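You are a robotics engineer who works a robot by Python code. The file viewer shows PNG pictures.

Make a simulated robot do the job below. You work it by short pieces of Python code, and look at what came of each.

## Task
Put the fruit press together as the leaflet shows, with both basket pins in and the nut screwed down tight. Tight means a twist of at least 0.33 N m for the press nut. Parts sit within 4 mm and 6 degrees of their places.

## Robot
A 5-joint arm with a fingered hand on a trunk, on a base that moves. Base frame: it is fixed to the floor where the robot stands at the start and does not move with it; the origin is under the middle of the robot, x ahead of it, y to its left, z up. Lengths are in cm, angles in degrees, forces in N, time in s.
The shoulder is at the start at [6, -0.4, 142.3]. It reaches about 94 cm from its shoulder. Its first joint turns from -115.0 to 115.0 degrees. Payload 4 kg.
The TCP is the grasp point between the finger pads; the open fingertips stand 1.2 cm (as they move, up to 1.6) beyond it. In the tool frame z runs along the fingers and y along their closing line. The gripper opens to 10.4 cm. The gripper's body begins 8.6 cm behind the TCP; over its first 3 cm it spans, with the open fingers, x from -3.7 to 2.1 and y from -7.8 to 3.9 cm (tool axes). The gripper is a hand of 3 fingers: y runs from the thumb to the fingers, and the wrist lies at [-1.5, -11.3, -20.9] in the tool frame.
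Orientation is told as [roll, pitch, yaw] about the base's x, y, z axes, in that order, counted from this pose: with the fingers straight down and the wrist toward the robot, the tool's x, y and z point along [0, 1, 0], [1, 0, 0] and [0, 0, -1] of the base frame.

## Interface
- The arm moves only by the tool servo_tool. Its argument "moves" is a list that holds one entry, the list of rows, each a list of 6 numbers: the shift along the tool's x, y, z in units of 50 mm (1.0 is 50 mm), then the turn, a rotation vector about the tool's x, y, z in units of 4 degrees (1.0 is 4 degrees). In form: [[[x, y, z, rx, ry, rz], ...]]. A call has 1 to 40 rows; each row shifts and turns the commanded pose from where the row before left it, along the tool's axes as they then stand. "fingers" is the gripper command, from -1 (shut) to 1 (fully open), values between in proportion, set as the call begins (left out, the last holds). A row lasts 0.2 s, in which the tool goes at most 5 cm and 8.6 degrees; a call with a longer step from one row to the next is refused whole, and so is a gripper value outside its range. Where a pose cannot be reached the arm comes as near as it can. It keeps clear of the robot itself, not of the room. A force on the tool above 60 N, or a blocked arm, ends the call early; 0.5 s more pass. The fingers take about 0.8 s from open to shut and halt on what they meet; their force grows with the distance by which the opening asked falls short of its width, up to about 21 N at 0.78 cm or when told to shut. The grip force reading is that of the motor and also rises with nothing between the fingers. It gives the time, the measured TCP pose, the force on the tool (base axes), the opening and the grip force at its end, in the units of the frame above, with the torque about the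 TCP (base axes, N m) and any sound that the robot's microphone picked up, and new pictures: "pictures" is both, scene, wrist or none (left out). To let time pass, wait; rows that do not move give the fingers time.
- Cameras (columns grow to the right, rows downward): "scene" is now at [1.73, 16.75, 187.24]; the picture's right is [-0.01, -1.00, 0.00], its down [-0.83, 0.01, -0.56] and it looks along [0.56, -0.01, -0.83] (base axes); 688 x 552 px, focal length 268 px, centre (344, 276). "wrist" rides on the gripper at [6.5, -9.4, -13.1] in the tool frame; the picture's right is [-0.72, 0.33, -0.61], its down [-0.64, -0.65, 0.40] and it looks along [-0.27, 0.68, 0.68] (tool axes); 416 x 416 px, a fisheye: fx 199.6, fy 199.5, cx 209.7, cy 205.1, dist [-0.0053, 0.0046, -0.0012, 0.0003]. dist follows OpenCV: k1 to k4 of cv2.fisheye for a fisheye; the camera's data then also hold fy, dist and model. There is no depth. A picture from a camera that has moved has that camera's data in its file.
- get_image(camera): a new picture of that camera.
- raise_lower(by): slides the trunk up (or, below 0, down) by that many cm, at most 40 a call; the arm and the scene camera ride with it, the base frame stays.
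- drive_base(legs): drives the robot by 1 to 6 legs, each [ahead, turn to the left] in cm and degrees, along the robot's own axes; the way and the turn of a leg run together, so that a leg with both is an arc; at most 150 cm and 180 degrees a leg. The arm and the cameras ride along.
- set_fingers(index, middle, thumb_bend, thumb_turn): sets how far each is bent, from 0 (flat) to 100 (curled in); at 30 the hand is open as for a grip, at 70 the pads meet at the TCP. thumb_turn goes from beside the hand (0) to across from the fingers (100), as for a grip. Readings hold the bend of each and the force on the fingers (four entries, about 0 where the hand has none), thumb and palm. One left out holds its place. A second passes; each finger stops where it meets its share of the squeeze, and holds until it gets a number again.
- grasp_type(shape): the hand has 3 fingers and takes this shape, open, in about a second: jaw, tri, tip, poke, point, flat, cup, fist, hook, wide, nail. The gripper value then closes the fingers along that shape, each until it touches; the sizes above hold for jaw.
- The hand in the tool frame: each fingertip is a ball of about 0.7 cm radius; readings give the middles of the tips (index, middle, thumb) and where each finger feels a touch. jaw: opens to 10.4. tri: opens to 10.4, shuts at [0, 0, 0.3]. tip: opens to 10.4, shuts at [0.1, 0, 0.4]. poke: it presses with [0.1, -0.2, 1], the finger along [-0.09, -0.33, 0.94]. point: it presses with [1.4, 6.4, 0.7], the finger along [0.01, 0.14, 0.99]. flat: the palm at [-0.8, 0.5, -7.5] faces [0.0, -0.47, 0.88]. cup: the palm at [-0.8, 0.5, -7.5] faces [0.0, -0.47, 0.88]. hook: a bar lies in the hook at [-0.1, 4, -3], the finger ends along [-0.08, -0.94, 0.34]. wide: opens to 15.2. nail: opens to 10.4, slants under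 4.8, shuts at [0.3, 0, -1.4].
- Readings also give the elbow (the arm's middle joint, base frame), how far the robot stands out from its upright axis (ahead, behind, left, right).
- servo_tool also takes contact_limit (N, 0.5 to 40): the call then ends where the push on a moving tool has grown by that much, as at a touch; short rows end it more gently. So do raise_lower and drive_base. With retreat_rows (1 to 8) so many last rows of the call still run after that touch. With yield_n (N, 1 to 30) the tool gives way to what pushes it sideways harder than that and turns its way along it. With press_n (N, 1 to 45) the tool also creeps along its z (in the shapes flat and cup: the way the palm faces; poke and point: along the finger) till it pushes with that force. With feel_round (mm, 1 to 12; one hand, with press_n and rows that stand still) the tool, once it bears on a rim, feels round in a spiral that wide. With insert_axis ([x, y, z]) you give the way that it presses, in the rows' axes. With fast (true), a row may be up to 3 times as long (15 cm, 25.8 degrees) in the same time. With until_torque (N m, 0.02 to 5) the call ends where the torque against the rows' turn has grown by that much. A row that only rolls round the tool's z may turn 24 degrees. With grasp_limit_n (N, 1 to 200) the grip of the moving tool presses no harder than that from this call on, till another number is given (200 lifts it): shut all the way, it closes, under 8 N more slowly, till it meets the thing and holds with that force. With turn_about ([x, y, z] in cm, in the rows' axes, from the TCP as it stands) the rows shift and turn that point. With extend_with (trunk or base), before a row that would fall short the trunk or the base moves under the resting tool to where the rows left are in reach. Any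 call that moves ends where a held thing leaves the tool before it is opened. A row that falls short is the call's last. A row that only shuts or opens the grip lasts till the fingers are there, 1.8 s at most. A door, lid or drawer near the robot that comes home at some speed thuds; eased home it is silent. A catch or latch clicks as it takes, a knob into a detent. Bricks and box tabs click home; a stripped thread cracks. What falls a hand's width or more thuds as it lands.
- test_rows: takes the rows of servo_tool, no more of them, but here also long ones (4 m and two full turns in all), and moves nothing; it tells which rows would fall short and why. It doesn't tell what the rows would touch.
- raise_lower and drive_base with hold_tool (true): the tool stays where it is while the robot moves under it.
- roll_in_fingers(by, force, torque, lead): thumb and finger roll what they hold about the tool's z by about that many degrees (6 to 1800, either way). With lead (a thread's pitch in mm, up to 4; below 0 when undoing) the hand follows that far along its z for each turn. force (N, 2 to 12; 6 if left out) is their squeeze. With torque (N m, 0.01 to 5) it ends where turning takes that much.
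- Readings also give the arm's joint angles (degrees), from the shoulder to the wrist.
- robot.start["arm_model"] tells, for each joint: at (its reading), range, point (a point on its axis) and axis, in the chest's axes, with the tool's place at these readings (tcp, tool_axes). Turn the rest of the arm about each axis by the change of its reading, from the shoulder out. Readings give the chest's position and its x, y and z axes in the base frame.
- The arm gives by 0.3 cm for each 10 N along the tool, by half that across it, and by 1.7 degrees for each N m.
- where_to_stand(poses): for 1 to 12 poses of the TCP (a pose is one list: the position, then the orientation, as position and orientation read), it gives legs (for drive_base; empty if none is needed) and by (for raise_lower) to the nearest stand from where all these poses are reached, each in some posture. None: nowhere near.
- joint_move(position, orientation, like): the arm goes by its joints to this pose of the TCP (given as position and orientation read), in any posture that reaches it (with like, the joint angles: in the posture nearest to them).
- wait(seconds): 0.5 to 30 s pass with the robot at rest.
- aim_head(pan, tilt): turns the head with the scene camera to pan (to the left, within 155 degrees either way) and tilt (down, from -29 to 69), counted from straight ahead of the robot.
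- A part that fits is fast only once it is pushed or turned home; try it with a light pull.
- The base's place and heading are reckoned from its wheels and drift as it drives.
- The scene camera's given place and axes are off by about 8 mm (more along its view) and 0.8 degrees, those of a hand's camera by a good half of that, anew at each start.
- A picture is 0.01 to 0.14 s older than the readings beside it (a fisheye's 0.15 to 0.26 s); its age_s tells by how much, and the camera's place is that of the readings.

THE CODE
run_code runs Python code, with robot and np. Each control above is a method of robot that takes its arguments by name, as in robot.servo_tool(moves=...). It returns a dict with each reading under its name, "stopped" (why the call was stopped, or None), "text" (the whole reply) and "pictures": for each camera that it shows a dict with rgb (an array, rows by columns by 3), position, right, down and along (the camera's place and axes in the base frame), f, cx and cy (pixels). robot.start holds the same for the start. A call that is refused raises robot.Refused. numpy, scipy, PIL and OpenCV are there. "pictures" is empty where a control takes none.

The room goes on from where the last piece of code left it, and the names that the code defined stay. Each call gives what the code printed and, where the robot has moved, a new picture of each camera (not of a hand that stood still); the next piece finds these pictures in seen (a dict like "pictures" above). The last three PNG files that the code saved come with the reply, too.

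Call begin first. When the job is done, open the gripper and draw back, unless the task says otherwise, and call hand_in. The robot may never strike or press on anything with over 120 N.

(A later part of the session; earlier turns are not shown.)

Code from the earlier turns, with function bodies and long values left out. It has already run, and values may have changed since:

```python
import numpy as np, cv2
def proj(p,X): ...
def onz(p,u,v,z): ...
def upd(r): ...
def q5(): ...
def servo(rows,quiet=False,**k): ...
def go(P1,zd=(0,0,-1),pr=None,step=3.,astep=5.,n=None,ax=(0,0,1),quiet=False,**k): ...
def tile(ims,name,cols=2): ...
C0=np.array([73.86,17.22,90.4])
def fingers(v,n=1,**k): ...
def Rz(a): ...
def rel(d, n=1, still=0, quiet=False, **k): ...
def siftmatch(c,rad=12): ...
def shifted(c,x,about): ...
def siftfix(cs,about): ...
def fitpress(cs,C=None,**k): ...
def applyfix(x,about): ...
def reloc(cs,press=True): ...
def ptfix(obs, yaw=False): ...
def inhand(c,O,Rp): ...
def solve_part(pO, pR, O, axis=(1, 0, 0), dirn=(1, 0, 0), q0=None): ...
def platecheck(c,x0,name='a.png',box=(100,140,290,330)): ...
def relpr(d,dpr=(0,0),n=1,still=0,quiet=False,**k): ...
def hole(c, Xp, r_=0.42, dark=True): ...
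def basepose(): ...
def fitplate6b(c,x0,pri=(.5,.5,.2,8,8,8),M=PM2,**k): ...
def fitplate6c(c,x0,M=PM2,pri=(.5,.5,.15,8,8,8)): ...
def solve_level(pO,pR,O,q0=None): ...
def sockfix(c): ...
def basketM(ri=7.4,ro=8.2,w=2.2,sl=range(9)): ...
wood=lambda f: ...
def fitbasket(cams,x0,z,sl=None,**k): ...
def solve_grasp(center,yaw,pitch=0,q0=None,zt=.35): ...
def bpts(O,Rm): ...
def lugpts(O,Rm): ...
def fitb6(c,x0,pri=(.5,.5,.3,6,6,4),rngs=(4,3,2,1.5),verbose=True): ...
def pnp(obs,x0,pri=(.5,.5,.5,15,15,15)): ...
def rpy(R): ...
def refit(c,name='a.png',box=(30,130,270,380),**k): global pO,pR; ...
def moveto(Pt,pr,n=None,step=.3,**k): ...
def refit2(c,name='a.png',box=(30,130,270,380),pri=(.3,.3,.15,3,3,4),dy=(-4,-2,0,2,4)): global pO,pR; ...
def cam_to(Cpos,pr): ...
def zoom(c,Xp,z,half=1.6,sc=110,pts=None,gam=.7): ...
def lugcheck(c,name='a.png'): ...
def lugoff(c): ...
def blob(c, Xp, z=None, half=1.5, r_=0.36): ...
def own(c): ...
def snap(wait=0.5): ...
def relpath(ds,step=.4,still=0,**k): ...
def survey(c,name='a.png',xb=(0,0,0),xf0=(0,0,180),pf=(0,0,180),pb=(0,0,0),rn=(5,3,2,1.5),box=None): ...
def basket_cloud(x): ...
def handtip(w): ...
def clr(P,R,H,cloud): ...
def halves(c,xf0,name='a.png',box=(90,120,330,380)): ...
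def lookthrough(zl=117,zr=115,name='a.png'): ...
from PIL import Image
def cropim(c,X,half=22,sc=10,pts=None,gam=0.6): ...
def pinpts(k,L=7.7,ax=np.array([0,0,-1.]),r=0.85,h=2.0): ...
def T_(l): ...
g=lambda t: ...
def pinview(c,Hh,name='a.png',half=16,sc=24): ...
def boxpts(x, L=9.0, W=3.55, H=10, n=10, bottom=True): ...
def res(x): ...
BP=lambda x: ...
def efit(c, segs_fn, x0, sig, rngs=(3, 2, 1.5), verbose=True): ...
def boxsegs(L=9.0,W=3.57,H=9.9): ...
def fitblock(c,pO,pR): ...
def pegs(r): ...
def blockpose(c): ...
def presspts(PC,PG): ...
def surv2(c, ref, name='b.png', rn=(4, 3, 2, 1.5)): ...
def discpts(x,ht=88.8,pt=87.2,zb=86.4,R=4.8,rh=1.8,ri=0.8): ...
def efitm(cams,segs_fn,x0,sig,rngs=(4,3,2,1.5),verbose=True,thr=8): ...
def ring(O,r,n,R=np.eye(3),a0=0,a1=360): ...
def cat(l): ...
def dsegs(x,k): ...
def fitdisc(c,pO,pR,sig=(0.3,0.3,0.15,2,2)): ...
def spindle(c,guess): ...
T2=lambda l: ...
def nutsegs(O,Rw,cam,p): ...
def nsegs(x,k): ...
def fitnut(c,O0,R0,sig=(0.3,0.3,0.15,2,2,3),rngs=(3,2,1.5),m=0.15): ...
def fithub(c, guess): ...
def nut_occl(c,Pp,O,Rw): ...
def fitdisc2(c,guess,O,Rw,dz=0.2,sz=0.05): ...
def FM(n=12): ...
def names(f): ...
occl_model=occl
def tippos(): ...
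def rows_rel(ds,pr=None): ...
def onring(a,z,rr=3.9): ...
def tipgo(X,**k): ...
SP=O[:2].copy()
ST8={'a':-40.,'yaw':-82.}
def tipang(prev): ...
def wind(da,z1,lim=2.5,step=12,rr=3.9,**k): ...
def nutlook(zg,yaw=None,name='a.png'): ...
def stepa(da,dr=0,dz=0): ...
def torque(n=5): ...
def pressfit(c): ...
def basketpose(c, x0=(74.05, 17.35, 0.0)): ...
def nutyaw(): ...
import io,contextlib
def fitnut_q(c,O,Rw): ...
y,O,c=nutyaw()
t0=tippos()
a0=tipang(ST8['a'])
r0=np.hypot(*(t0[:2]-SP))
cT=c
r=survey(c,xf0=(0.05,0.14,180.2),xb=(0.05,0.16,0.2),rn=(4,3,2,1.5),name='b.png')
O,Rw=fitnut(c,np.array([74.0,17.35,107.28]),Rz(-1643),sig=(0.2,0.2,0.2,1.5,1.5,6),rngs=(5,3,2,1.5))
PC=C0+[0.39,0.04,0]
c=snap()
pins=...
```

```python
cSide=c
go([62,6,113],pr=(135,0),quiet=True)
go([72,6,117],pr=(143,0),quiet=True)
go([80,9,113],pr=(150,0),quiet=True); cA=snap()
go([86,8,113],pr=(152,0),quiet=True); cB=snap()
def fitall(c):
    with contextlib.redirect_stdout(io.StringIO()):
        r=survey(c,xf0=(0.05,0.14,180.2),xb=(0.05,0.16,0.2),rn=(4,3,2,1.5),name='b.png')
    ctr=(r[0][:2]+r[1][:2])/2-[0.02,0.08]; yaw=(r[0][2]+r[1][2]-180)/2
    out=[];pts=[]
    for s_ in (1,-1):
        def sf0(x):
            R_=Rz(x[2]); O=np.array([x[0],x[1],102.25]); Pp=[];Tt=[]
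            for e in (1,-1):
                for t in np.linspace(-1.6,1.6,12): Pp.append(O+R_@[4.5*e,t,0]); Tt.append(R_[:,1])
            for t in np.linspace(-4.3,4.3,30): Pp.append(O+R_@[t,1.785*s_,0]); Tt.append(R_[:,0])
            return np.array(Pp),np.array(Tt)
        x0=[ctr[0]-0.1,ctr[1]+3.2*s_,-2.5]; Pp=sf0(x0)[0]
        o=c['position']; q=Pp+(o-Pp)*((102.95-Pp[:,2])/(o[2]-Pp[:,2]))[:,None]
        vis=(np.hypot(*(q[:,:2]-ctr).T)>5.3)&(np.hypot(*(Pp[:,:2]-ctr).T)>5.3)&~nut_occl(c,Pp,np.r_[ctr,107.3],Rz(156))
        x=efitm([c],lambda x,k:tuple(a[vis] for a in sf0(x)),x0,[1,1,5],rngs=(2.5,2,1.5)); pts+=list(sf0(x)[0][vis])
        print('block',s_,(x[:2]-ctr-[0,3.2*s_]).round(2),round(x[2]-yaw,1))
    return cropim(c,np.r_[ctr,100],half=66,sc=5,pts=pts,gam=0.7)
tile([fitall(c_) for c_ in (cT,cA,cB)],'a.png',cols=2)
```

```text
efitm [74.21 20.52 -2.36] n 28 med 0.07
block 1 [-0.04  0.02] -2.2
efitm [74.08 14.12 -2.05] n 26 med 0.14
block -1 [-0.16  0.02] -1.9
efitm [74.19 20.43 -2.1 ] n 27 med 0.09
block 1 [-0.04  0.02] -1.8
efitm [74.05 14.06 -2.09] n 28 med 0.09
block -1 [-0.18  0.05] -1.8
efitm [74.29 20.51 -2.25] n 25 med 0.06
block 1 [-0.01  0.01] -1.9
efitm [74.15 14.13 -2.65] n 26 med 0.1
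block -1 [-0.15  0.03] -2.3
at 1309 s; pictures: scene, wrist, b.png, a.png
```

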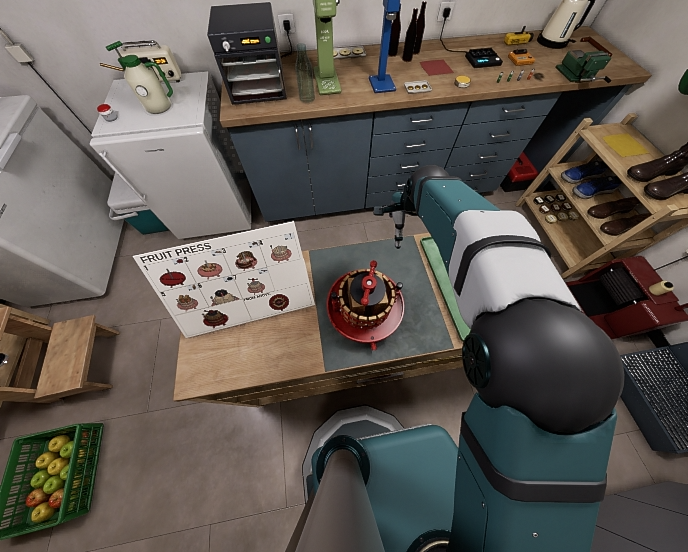

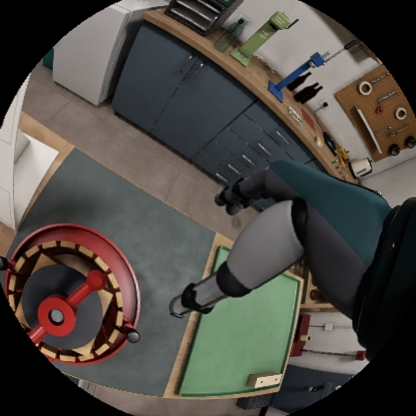

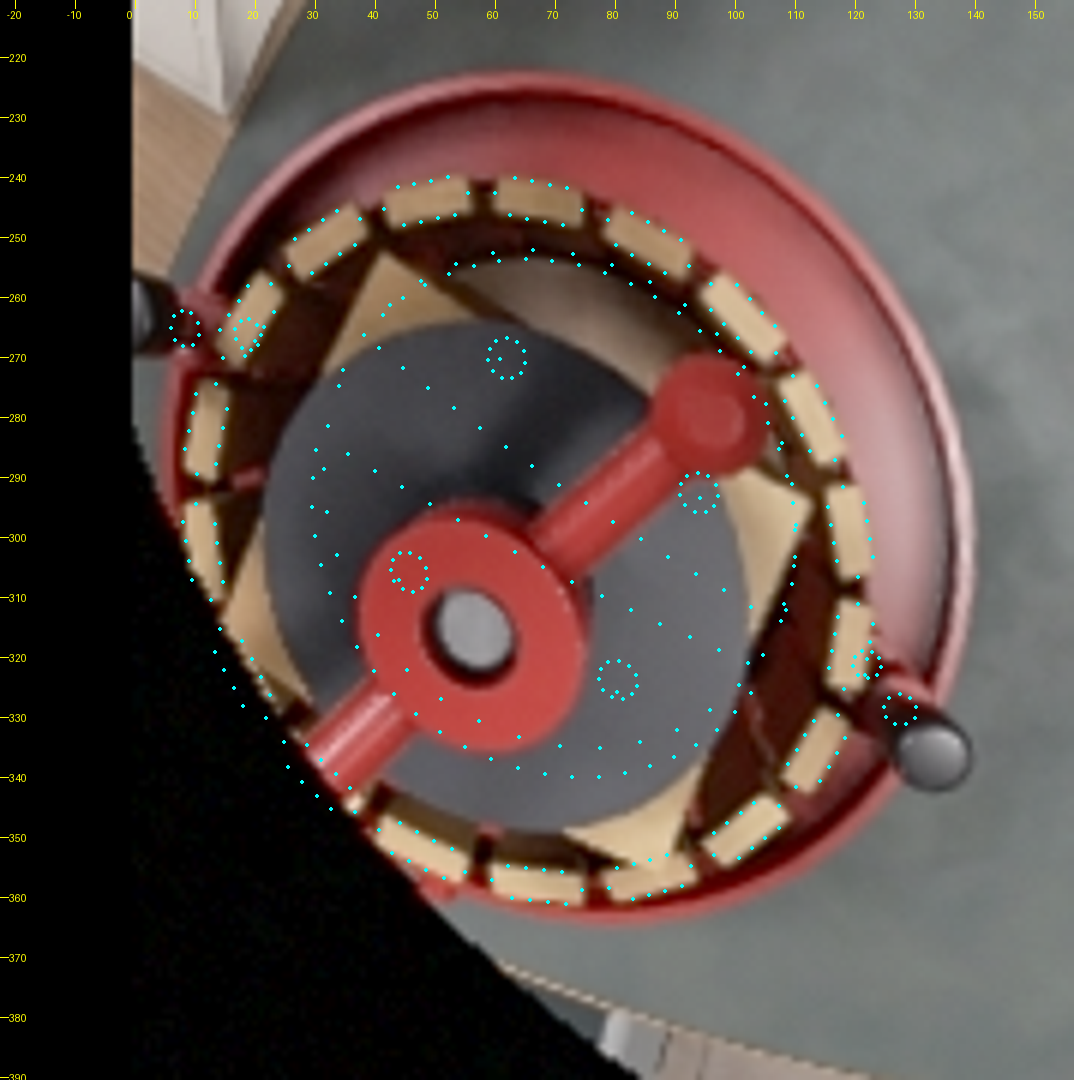

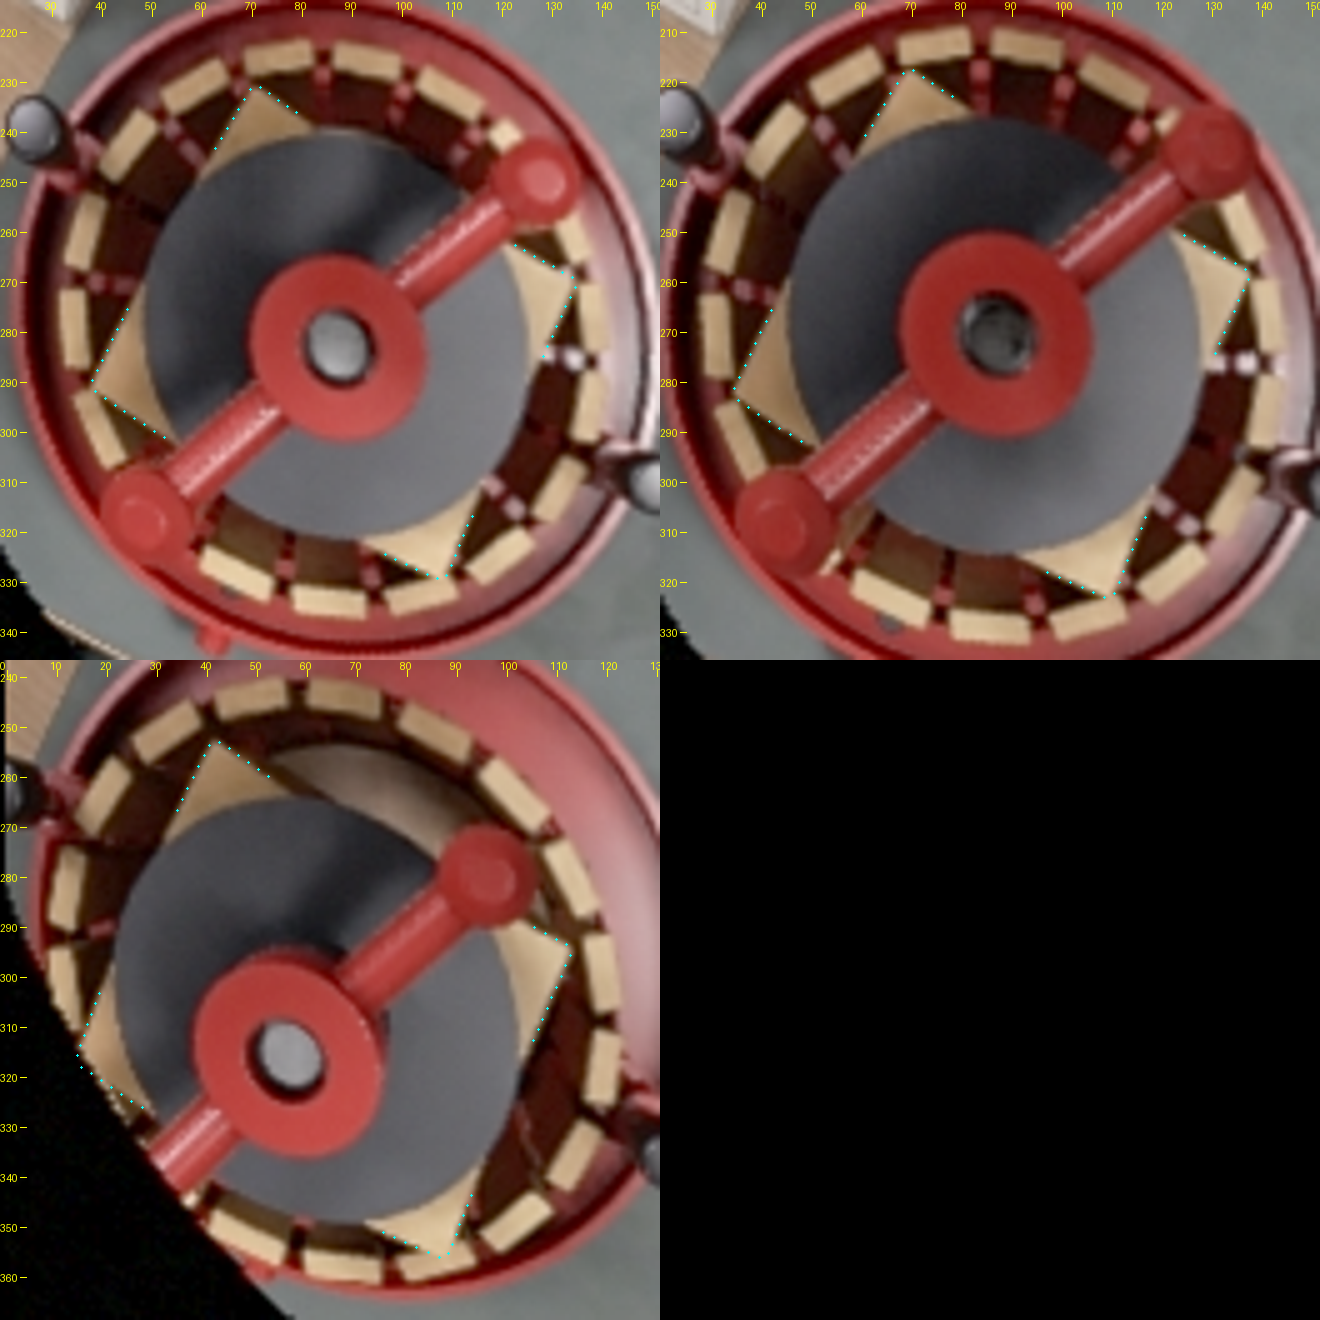

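```python
O,Rw=fitnut(cA,np.array([74.2,17.3,107.3]),Rz(156),sig=(0.2,0.2,0.2,1,1,6),rngs=(4,3,2,1.5)); print(O,rpy(Rw))
go([78,-2,122],pr=(143,0),quiet=True)
go([66,-14,126],pr=(143,0))
r=robot.wait(seconds=2); upd(r); print(r['grip_width'],r['mean force'])
sc_=robot.get_image(camera='scene')['pictures']['scene']
Image.fromarray(sc_['rgb']).crop((150,200,600,420)).resize((1350,660),Image.BICUBIC).save('a.png')
```

```text
efitm [-0.    0.15  0.05 -3.58 -0.21 -0.12] n 82 med 0.2
[ 74.14  17.17 107.35] [ -3.58  -0.21 155.89]
t 1314.6 P [ 65.89 -13.93 126.09] o [ -0.1   0.  -36.8] F [0.6 0.2 0.1] M [ 0.    0.   -0.01] w 9.75 gf 0.1 ff [0.0, 0.1, 0.0, 0.0, 0.1, 0.1] q [-52.9  14.1 102.   26.8  -0.2] stop None
9.75 [0.05, 0.09, 0.13]
at 1318 s; pictures: scene, wrist, a.png
```

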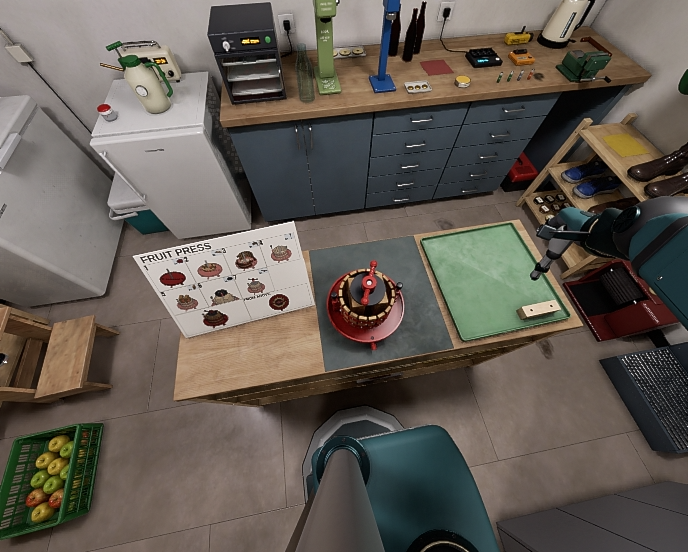

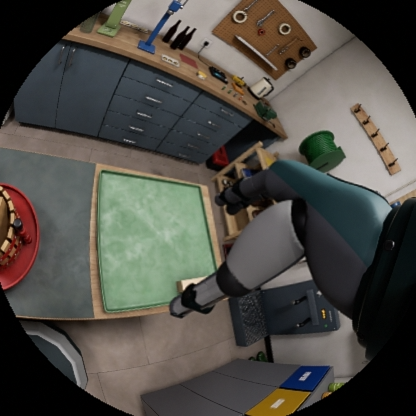

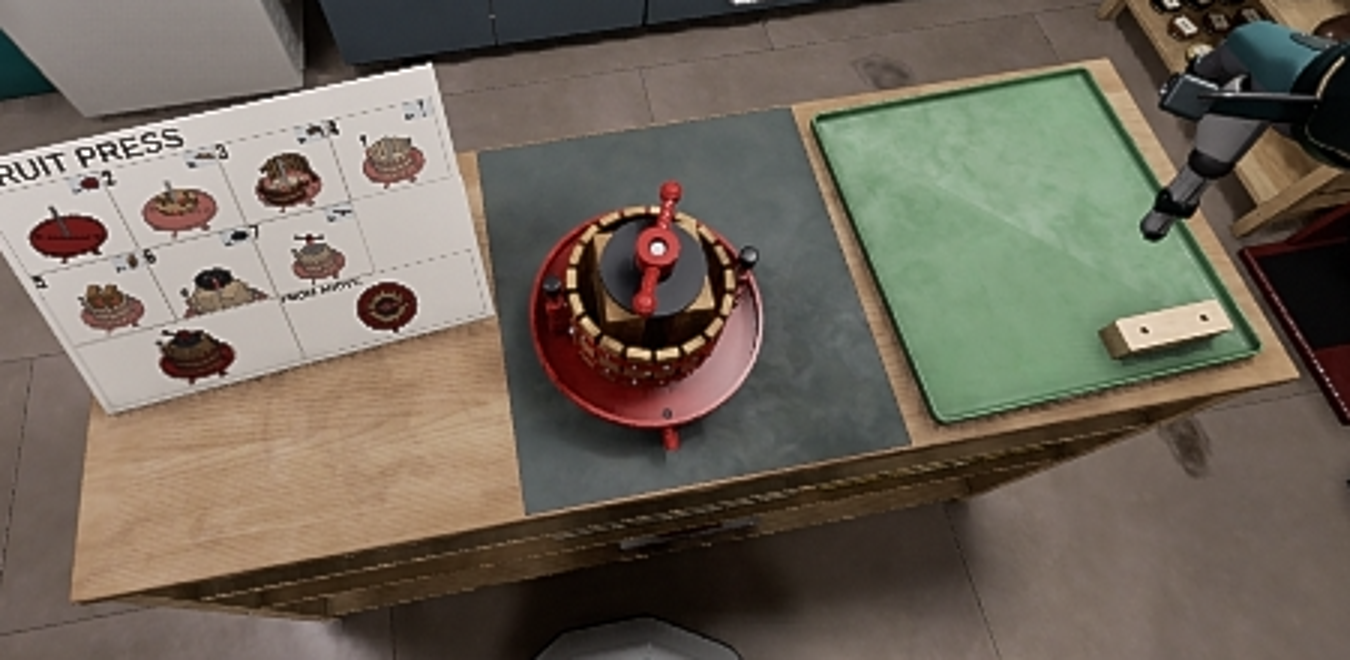

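Request:
hand_in()

```text
Handed in.
```

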